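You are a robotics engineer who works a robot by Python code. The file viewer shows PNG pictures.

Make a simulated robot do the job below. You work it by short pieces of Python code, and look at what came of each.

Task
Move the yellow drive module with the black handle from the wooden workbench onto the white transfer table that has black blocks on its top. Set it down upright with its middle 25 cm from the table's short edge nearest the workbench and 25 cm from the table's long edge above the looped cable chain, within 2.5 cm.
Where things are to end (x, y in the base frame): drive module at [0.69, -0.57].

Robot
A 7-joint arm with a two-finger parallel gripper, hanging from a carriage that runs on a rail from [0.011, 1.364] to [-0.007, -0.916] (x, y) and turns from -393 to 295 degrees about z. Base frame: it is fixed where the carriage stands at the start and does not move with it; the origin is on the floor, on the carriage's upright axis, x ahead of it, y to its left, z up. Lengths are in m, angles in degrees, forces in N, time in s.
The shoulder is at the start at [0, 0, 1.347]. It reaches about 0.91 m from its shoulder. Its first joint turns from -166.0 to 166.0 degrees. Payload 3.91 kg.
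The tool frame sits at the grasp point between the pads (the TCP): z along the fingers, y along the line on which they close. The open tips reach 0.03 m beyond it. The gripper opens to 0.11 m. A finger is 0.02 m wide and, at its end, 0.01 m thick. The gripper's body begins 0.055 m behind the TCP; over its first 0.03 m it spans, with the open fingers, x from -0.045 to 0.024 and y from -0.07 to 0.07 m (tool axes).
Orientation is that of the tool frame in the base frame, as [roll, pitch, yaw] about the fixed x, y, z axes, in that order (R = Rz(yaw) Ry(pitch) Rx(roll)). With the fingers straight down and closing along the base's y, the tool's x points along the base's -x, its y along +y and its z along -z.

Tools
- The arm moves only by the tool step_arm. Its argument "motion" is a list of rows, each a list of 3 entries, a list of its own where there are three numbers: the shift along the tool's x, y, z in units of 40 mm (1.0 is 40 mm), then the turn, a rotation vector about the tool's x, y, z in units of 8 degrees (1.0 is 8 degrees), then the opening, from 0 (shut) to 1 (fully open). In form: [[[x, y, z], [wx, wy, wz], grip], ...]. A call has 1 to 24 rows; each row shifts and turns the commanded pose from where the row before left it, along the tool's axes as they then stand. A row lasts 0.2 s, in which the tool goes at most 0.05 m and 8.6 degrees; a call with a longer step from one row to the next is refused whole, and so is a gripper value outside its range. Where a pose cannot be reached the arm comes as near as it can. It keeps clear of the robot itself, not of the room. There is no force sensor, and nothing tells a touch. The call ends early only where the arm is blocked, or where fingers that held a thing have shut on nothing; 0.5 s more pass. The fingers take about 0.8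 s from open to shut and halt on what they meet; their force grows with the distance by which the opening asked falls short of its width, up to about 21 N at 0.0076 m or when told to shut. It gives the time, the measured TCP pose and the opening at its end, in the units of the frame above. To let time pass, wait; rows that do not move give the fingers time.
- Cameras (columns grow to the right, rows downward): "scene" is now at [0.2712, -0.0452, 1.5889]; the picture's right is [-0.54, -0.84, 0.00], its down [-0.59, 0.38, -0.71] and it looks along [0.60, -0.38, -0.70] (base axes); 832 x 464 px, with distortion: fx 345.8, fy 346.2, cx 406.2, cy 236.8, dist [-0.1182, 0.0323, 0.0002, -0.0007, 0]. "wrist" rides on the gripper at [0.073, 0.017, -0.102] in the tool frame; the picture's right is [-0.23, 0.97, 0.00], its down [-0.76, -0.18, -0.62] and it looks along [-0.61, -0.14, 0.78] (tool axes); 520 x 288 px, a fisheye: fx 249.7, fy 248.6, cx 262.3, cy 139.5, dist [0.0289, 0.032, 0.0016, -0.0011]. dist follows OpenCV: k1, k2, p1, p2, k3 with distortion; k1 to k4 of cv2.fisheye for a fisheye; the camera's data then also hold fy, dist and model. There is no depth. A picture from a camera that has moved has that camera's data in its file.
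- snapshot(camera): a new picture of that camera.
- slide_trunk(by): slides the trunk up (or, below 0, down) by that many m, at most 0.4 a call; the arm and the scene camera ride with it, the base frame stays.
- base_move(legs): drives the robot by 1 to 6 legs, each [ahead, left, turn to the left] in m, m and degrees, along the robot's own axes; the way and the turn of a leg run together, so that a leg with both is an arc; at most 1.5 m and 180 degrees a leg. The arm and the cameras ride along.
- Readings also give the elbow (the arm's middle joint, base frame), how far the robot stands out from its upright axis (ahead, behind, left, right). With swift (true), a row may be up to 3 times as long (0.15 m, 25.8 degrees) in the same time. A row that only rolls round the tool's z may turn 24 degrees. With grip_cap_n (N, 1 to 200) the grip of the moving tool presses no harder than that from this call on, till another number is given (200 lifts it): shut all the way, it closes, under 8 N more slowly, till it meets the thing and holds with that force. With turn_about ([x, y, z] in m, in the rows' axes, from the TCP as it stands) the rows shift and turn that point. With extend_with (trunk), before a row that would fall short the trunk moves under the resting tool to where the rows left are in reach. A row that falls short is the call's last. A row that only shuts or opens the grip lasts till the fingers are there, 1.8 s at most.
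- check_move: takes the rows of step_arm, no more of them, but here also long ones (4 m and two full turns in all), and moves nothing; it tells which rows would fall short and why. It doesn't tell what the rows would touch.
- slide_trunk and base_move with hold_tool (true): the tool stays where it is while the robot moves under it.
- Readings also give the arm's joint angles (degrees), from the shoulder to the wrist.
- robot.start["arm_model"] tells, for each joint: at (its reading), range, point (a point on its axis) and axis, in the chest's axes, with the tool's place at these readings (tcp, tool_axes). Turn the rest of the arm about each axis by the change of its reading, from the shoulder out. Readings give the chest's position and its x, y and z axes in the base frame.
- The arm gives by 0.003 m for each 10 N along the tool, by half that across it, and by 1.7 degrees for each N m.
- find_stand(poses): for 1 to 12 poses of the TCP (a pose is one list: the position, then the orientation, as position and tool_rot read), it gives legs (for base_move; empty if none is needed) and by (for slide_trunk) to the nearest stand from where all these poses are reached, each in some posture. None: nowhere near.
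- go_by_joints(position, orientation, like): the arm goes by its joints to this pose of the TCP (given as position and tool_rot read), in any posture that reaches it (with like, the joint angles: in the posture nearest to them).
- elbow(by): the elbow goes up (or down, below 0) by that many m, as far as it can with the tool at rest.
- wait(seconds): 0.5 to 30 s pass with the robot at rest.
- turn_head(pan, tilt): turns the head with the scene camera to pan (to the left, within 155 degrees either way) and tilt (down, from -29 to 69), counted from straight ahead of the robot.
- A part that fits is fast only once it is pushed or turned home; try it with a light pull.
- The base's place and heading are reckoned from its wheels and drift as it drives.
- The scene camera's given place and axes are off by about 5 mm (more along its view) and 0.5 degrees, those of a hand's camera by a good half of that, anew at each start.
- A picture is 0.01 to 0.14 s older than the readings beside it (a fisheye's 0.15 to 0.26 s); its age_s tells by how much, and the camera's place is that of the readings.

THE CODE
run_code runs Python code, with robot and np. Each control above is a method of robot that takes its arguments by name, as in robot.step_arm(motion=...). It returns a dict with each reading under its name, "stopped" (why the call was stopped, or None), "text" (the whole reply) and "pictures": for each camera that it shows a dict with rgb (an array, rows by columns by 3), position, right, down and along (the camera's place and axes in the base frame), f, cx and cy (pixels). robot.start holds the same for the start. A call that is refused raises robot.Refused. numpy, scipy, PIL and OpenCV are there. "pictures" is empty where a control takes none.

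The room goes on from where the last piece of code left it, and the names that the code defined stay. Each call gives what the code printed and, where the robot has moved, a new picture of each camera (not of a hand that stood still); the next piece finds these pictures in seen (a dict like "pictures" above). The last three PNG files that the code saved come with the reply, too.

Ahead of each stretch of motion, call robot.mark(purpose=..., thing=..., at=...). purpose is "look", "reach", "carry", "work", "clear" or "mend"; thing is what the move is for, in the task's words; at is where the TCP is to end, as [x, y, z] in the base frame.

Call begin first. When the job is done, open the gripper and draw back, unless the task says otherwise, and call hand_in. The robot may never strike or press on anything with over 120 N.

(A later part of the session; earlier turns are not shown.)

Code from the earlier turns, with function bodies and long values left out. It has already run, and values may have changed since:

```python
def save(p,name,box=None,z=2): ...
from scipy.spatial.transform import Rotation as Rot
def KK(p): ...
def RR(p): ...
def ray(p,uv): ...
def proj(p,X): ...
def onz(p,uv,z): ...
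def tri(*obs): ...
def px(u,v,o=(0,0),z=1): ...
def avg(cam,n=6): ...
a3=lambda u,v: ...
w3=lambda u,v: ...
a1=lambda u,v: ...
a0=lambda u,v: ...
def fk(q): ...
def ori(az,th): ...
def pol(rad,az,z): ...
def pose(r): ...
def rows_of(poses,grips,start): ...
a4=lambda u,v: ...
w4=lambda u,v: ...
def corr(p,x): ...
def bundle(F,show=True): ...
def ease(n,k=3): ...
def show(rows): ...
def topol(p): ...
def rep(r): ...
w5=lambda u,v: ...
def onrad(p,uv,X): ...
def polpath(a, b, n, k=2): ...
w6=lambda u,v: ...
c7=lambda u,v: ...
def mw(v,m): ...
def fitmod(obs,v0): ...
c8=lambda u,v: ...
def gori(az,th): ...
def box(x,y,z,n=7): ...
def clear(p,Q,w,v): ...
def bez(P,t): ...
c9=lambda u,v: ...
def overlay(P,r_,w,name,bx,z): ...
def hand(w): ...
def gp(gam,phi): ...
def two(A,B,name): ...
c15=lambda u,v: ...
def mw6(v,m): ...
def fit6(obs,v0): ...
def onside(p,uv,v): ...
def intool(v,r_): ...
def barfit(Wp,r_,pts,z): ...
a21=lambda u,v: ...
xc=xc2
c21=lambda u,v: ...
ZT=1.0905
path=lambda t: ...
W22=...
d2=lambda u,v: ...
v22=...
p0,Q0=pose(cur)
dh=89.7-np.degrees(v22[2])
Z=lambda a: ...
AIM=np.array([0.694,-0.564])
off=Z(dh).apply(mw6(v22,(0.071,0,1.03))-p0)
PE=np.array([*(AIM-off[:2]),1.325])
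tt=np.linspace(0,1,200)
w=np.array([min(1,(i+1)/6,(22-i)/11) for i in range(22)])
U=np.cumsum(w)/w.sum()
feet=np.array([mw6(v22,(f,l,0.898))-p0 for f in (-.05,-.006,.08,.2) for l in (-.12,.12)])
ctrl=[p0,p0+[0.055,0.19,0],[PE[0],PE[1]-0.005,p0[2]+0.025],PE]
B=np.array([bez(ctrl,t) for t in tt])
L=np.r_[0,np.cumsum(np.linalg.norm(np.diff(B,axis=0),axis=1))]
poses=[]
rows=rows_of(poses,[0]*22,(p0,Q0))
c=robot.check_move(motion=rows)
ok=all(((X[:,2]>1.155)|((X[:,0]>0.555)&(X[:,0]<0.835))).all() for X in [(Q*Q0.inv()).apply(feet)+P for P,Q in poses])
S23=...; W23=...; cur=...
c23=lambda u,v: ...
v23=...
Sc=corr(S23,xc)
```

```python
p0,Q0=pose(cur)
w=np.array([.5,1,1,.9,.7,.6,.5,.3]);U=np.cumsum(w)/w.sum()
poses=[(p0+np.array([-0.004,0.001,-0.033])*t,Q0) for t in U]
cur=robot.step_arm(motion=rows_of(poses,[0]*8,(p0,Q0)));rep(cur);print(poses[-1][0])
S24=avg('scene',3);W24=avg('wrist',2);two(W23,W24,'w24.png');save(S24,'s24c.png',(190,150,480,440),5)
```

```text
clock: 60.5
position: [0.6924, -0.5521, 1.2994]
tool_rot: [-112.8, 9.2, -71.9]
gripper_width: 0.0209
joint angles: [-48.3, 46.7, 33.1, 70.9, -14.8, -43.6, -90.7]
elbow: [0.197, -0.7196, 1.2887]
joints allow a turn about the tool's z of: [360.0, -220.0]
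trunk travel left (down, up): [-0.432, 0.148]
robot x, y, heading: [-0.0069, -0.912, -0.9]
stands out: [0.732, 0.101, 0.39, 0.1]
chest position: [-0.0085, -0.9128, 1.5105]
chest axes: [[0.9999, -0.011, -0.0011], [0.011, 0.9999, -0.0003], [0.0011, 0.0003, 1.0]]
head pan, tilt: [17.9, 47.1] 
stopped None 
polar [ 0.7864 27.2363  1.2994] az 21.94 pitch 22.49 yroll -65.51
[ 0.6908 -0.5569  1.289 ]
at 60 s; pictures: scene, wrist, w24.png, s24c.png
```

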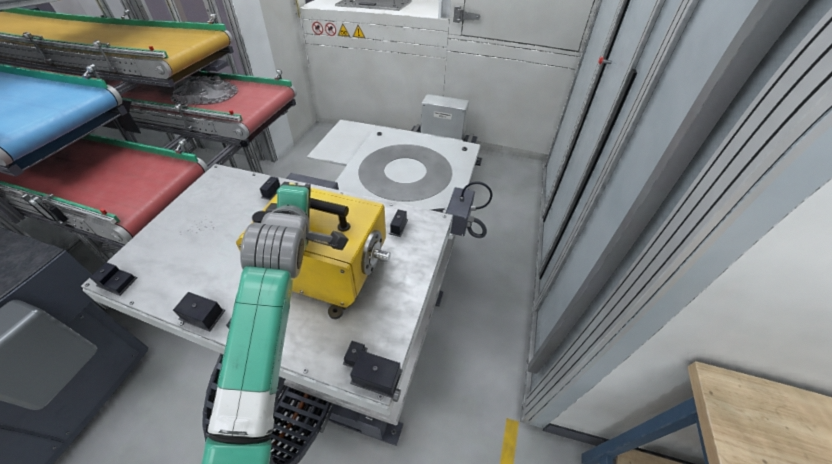

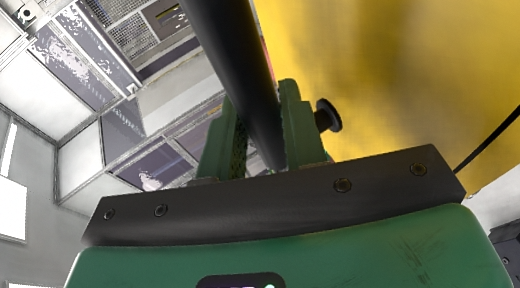

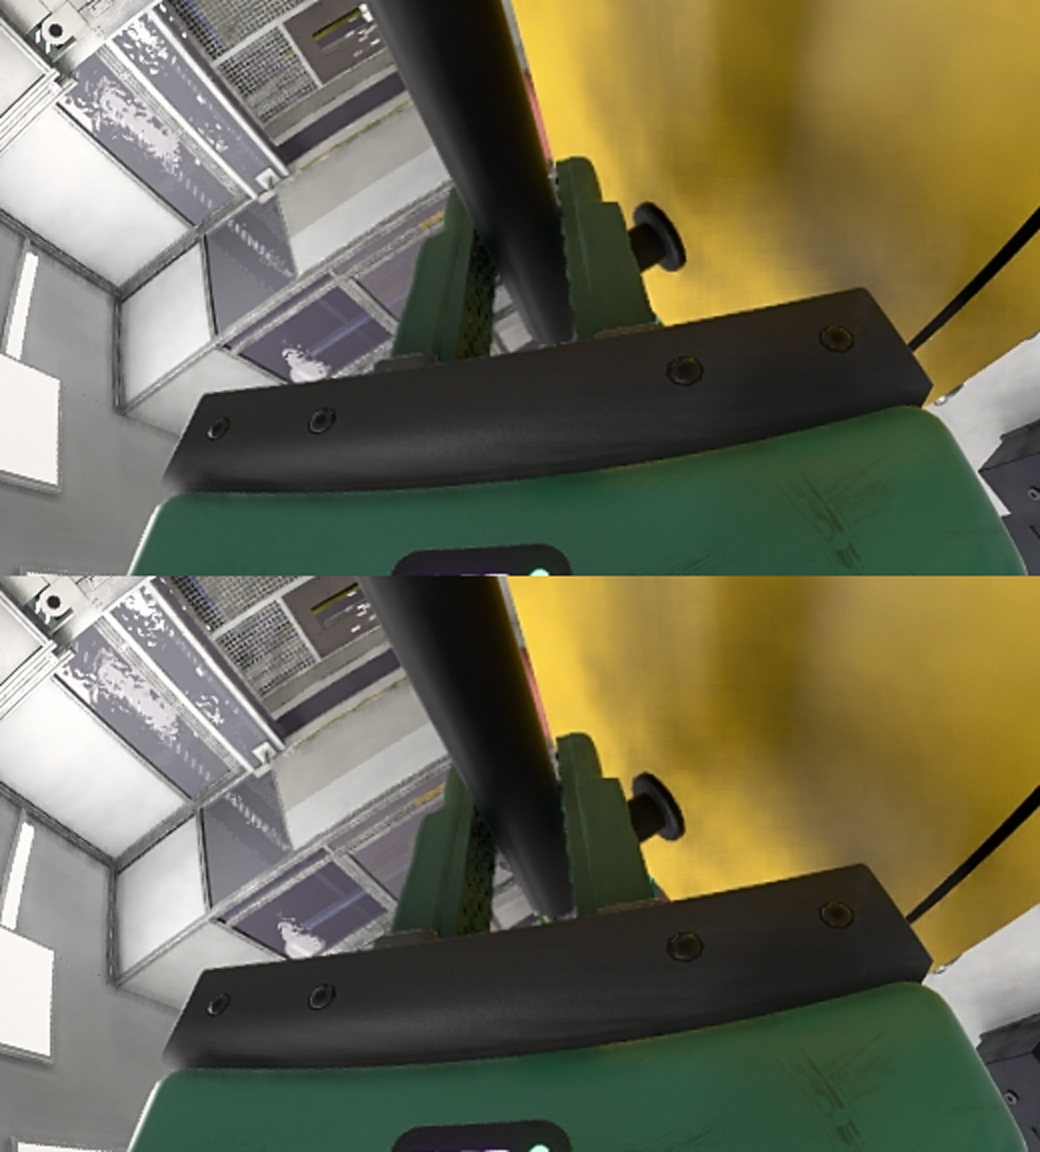

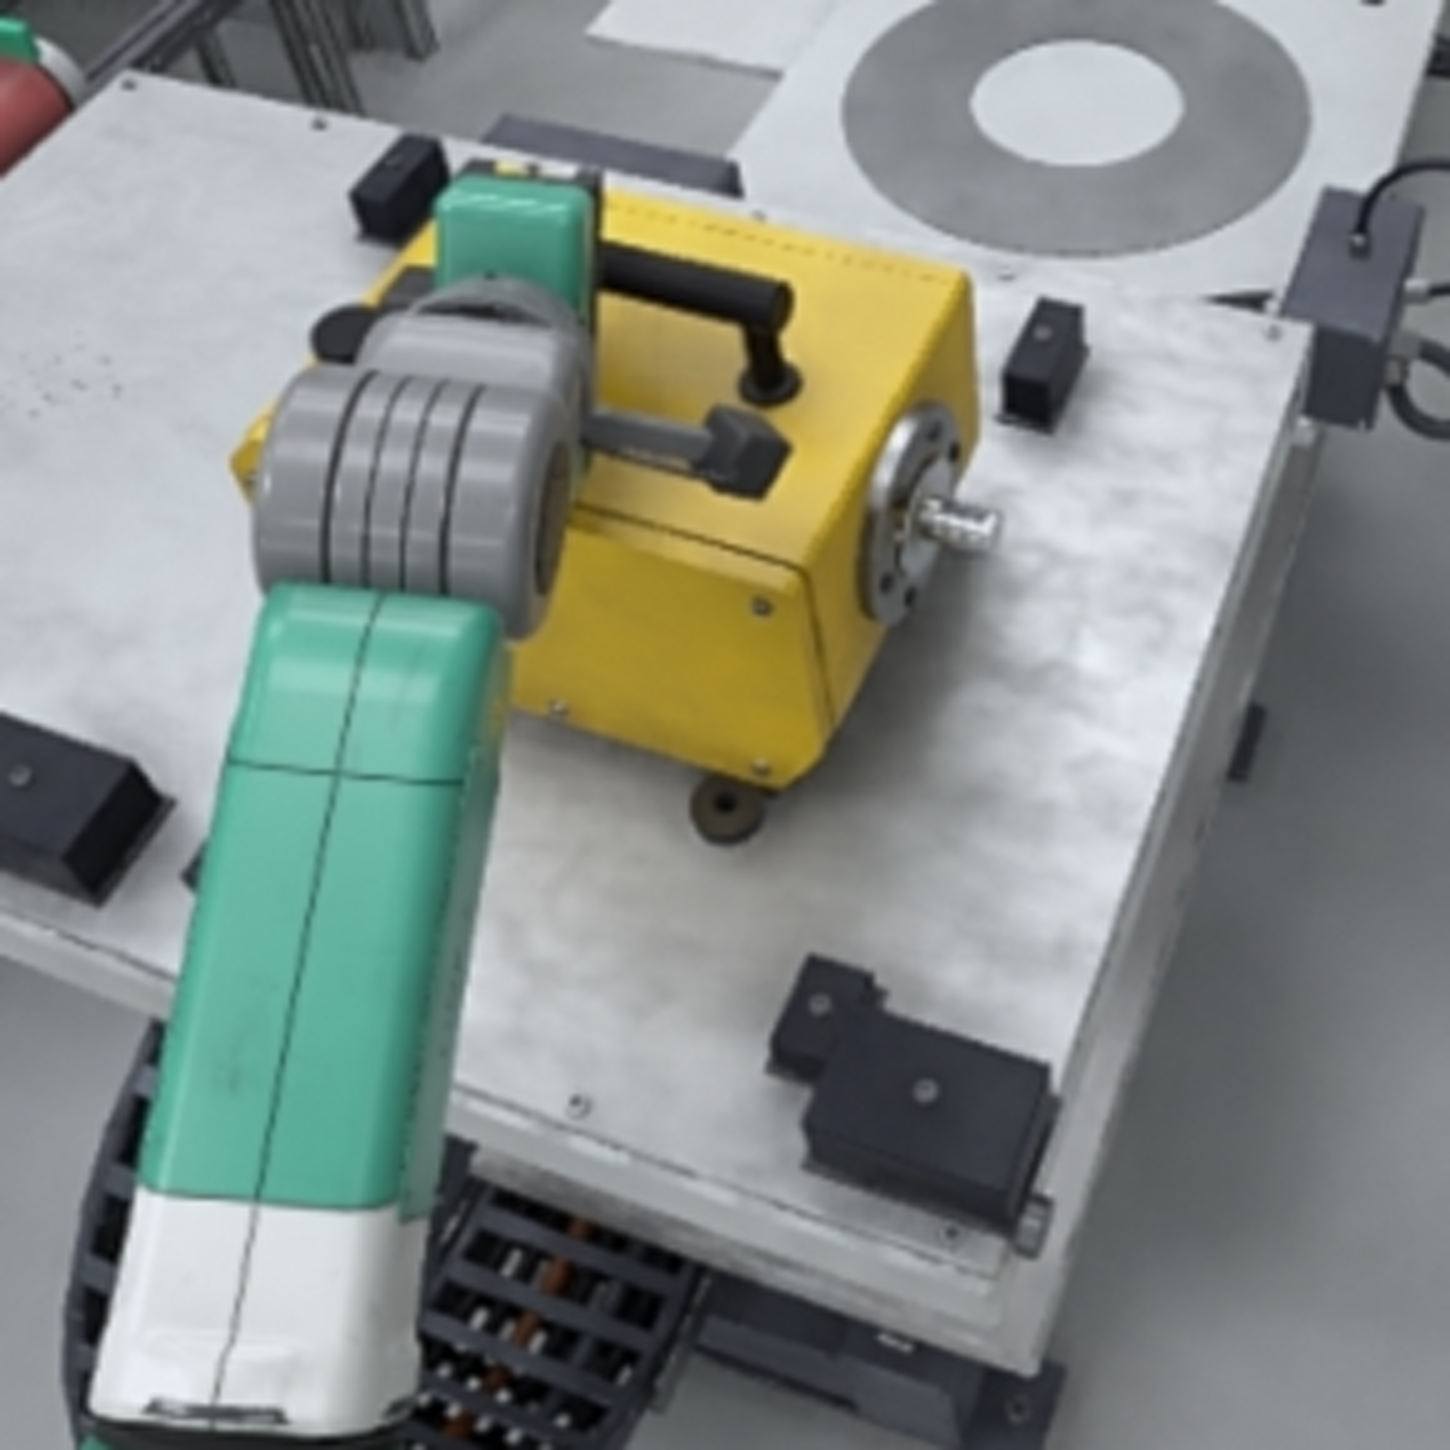

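```python
v24=fit6([('fl',S24,c23(725,803),.7),('sl1',S24,c23(761,606),.7),('sl4',S24,c23(761,767),.7),('sl5',S24,c23(559,708),.7),('postN',S24,c23(770,384),.7),('barN',S24,c23(784,306),1),('shaft',S24,c23(995,532),1),('FR',S24,c23(968,272),1),('postF',W24,d2(657,231),1)],v23);intool(v24,cur)
X=mw6(v24,(0,0,1.1014));mv=np.array([X[0],X[1],v24[2],v24[3]-1.1014])
mid=mw6(v24,(0.071,0,1.0));print('middle',mid)
p0,Q0=pose(cur);tz=Q0.apply([0,0,1]);ps=p0+[0,0,0.003]
PF=np.array([0.535,-0.70,1.39])
ctrl=[p0,p0-0.06*tz,p0-0.12*tz,PF];T=ease(11,3)
poses=[(p0,Q0)]+[(bez(ctrl,t),Z(-16*t**2)*Q0) for t in T]
ws=[0.0]+[0.036 if (p0-P)@tz<0.075 else 0.11 for P,Q in poses[1:]]
for (P,Q),w in list(zip(poses,ws))[1:]: print(P,w,clear(P,Q,w,mv))
rows=rows_of(poses,np.array(ws)/0.11,(ps,Q0));rows.insert(1,[[0,0,0],[0,0,0],0.036/0.11]);show(rows)
c=robot.check_move(motion=rows);print(c['text'])
okc=min(min(min(v) for v in clear(P,Q,w,mv).values()) for (P,Q),w in list(zip(poses,ws))[1:])
if np.linalg.norm(mid[:2]-AIM)<0.007 and 'every row' in c['text'] and okc>=2:
    robot.mark(purpose="clear",thing="yellow drive module",at=PF.tolist())
    cur=robot.step_arm(motion=rows);rep(cur)
    S25=avg('scene',3);save(S25,'s25c.png',(190,150,480,440),5)
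```

```text
G [ 0.6951 -0.5665  1.2972] yaw,roll,pitch [88.19 -0.25 -0.01] res [-0.2  0.2  0.3 -0.3 -0.2 -0.1 -0.1 -0.9  0.9 -0.9 -1.   0.1 -0.2  0.8
  1.2 -0.2  0.7  0.3]
  feet z {'fl': np.float64(1.1023), 'fr': np.float64(1.1032), 'rl': np.float64(1.1023), 'rr': np.float64(1.1032)}
  bar crosses pads at f=0.0839 tool [0.     0.0007 0.0041] dir [-0.9282  0.0065  0.3721]
middle [ 0.6956 -0.5635  1.1958]
[ 0.6876 -0.554   1.3016] 0.036 {'fL': (9, 6), 'fR': (52, 8), 'rail': (11, 40), 'cam': (38, 56)}
[ 0.6779 -0.558   1.3059] 0.036 {'fL': (14, 7), 'fR': (56, 8), 'rail': (15, 51), 'cam': (42, 67)}
[ 0.6635 -0.5643  1.3125] 0.036 {'fL': (20, 7), 'fR': (62, 8), 'rail': (22, 67), 'cam': (49, 85)}
[ 0.6441 -0.5741  1.3216] 0.036 {'fL': (29, 19), 'fR': (72, 21), 'rail': (39, 89), 'cam': (64, 110)}
[ 0.6246 -0.5865  1.3313] 0.11 {'fL': (5, 59), 'fR': (115, 63), 'rail': (60, 111), 'cam': (84, 137)}
[ 0.6051 -0.6023  1.342 ] 0.11 {'fL': (16, 74), 'fR': (126, 79), 'rail': (82, 134), 'cam': (108, 166)}
[ 0.5853 -0.6227  1.3538] 0.11 {'fL': (32, 91), 'fR': (138, 99), 'rail': (106, 159), 'cam': (136, 197)}
[ 0.5654 -0.6486  1.367 ] 0.11 {'fL': (53, 111), 'fR': (151, 122), 'rail': (130, 188), 'cam': (169, 232)}
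[ 0.5503 -0.6722  1.378 ] 0.11 {'fL': (71, 129), 'fR': (162, 144), 'rail': (151, 209), 'cam': (196, 260)}
[ 0.5401 -0.6903  1.3859] 0.11 {'fL': (83, 142), 'fR': (171, 160), 'rail': (166, 223), 'cam': (216, 280)}
[ 0.535 -0.7    1.39 ] 0.11 {'fL': (91, 149), 'fR': (177, 169), 'rail': (174, 230), 'cam': (226, 290)}
13 rows; max step 0.035255276401617935 max turn 2.9999999999999902
every row is in reach
clock: 63.6
position: [0.5332, -0.7007, 1.3873]
tool_rot: [-112.9, 10.0, -88.4]
gripper_width: 0.1098
joint angles: [-62.3, 29.2, 38.8, 122.5, -26.3, -74.7, -81.6]
elbow: [0.1074, -0.7492, 1.2142]
joints allow a turn about the tool's z of: [320.0, -100.0]
trunk travel left (down, up): [-0.432, 0.148]
robot x, y, heading: [-0.0069, -0.912, -0.9]
stands out: [0.591, 0.096, 0.257, 0.097]
chest position: [-0.0079, -0.9128, 1.5097]
chest axes: [[0.9999, -0.0111, 0.0], [0.0111, 0.9999, 0.0], [0.0, 0.0, 1.0]]
head pan, tilt: [17.9, 47.1] 
stopped None 
polar [ 0.5799 21.3702  1.3873] az 5.8 pitch 22.53 yroll -65.12
at 64 s; pictures: scene, wrist, s25c.png
```

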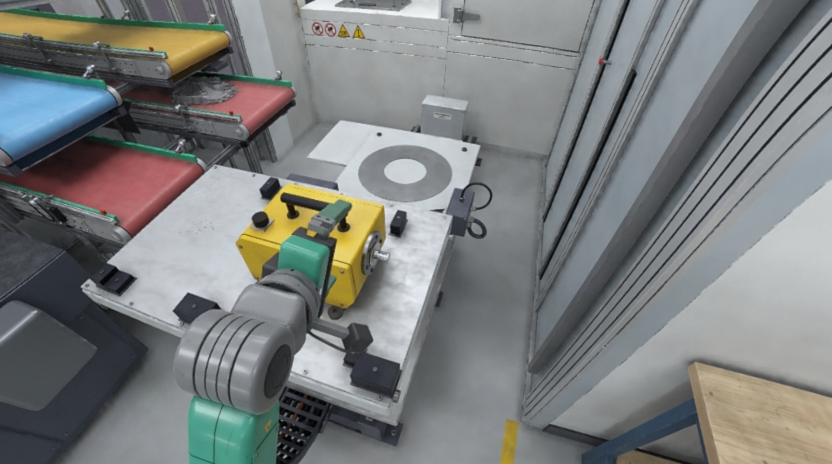

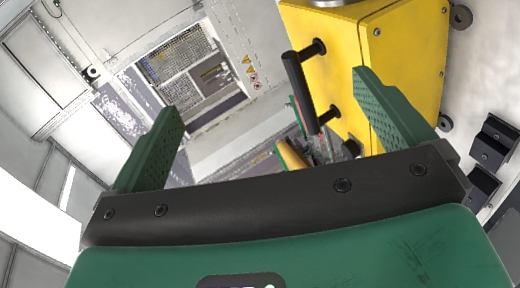

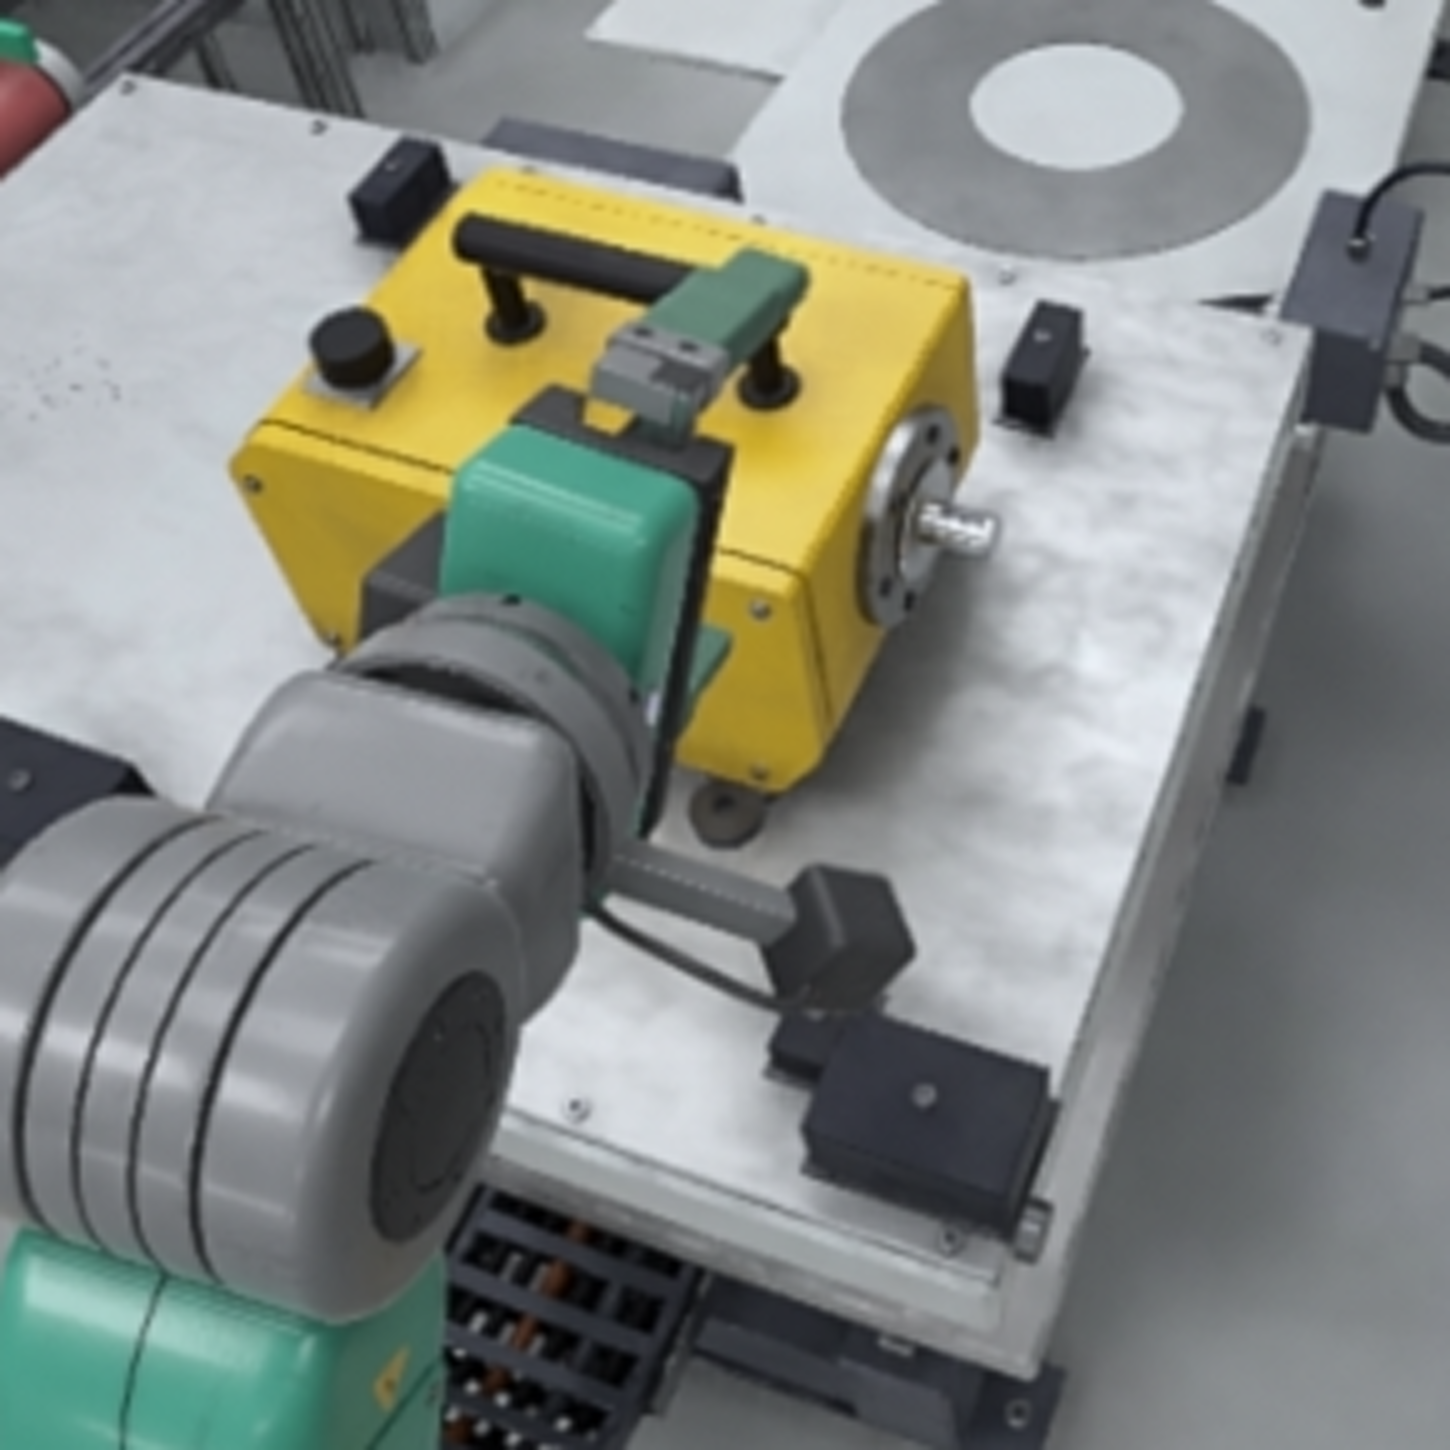

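```python
W25=seen['wrist']
v25=fit6([('fl',S25,c23(725,806),.7),('sl1',S25,c23(760,608),.7),('sl3',S25,c23(251,484),.7),('sl4',S25,c23(760,771),.7),('postN',S25,c23(769,386),.7),('postF',S25,c23(515,323),.7),('shaft',S25,c23(994,534),1),('FR',S25,c23(967,275),1),
 ('postN',W25,np.array([319,46.5]),1),('postF',W25,np.array([335,111]),1),('sl1',W25,np.array([377,32]),1),('fl',W25,np.array([459,17.5]),1)],v24)
Sc=corr(S25,xc);cor=onz(Sc,c23(999,1278),ZT);print('corner',cor)
for n,f in (('housing middle',.079),('middle incl. shaft',.059)):
    m=mw6(v25,(f,0,1.0));print(n,m[:2],'from long edge, short edge',(m-cor)[:2],'to given',np.linalg.norm(m[:2]-[.69,-.57]).round(4))
```

```text
G [ 0.6954 -0.5659  1.2945] yaw,roll,pitch [89.57 -0.18 -0.11] res [ 1.4  0.5  2.7  0.1  1.1  0.3  1.5 -0.3  1.4 -0.3  2.2 -0.4  0.3  0.4
  0.6 -0.4  1.7  2.5  1.2  2.3  0.2  1.4 -0.1  3.4]
  feet z {'fl': np.float64(1.0997), 'fr': np.float64(1.1003), 'rl': np.float64(1.1), 'rr': np.float64(1.1007)}
corner [ 0.4477 -0.8089  1.0905]
housing middle [ 0.6958 -0.5547] from long edge, short edge [0.248  0.2542] to given 0.0163
middle incl. shaft [ 0.6956 -0.5747] from long edge, short edge [0.2479 0.2342] to given 0.0073
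at 64 s; pictures: none, as the robot has not moved
```

Request:
hand_in()

```text
Handed in.
```

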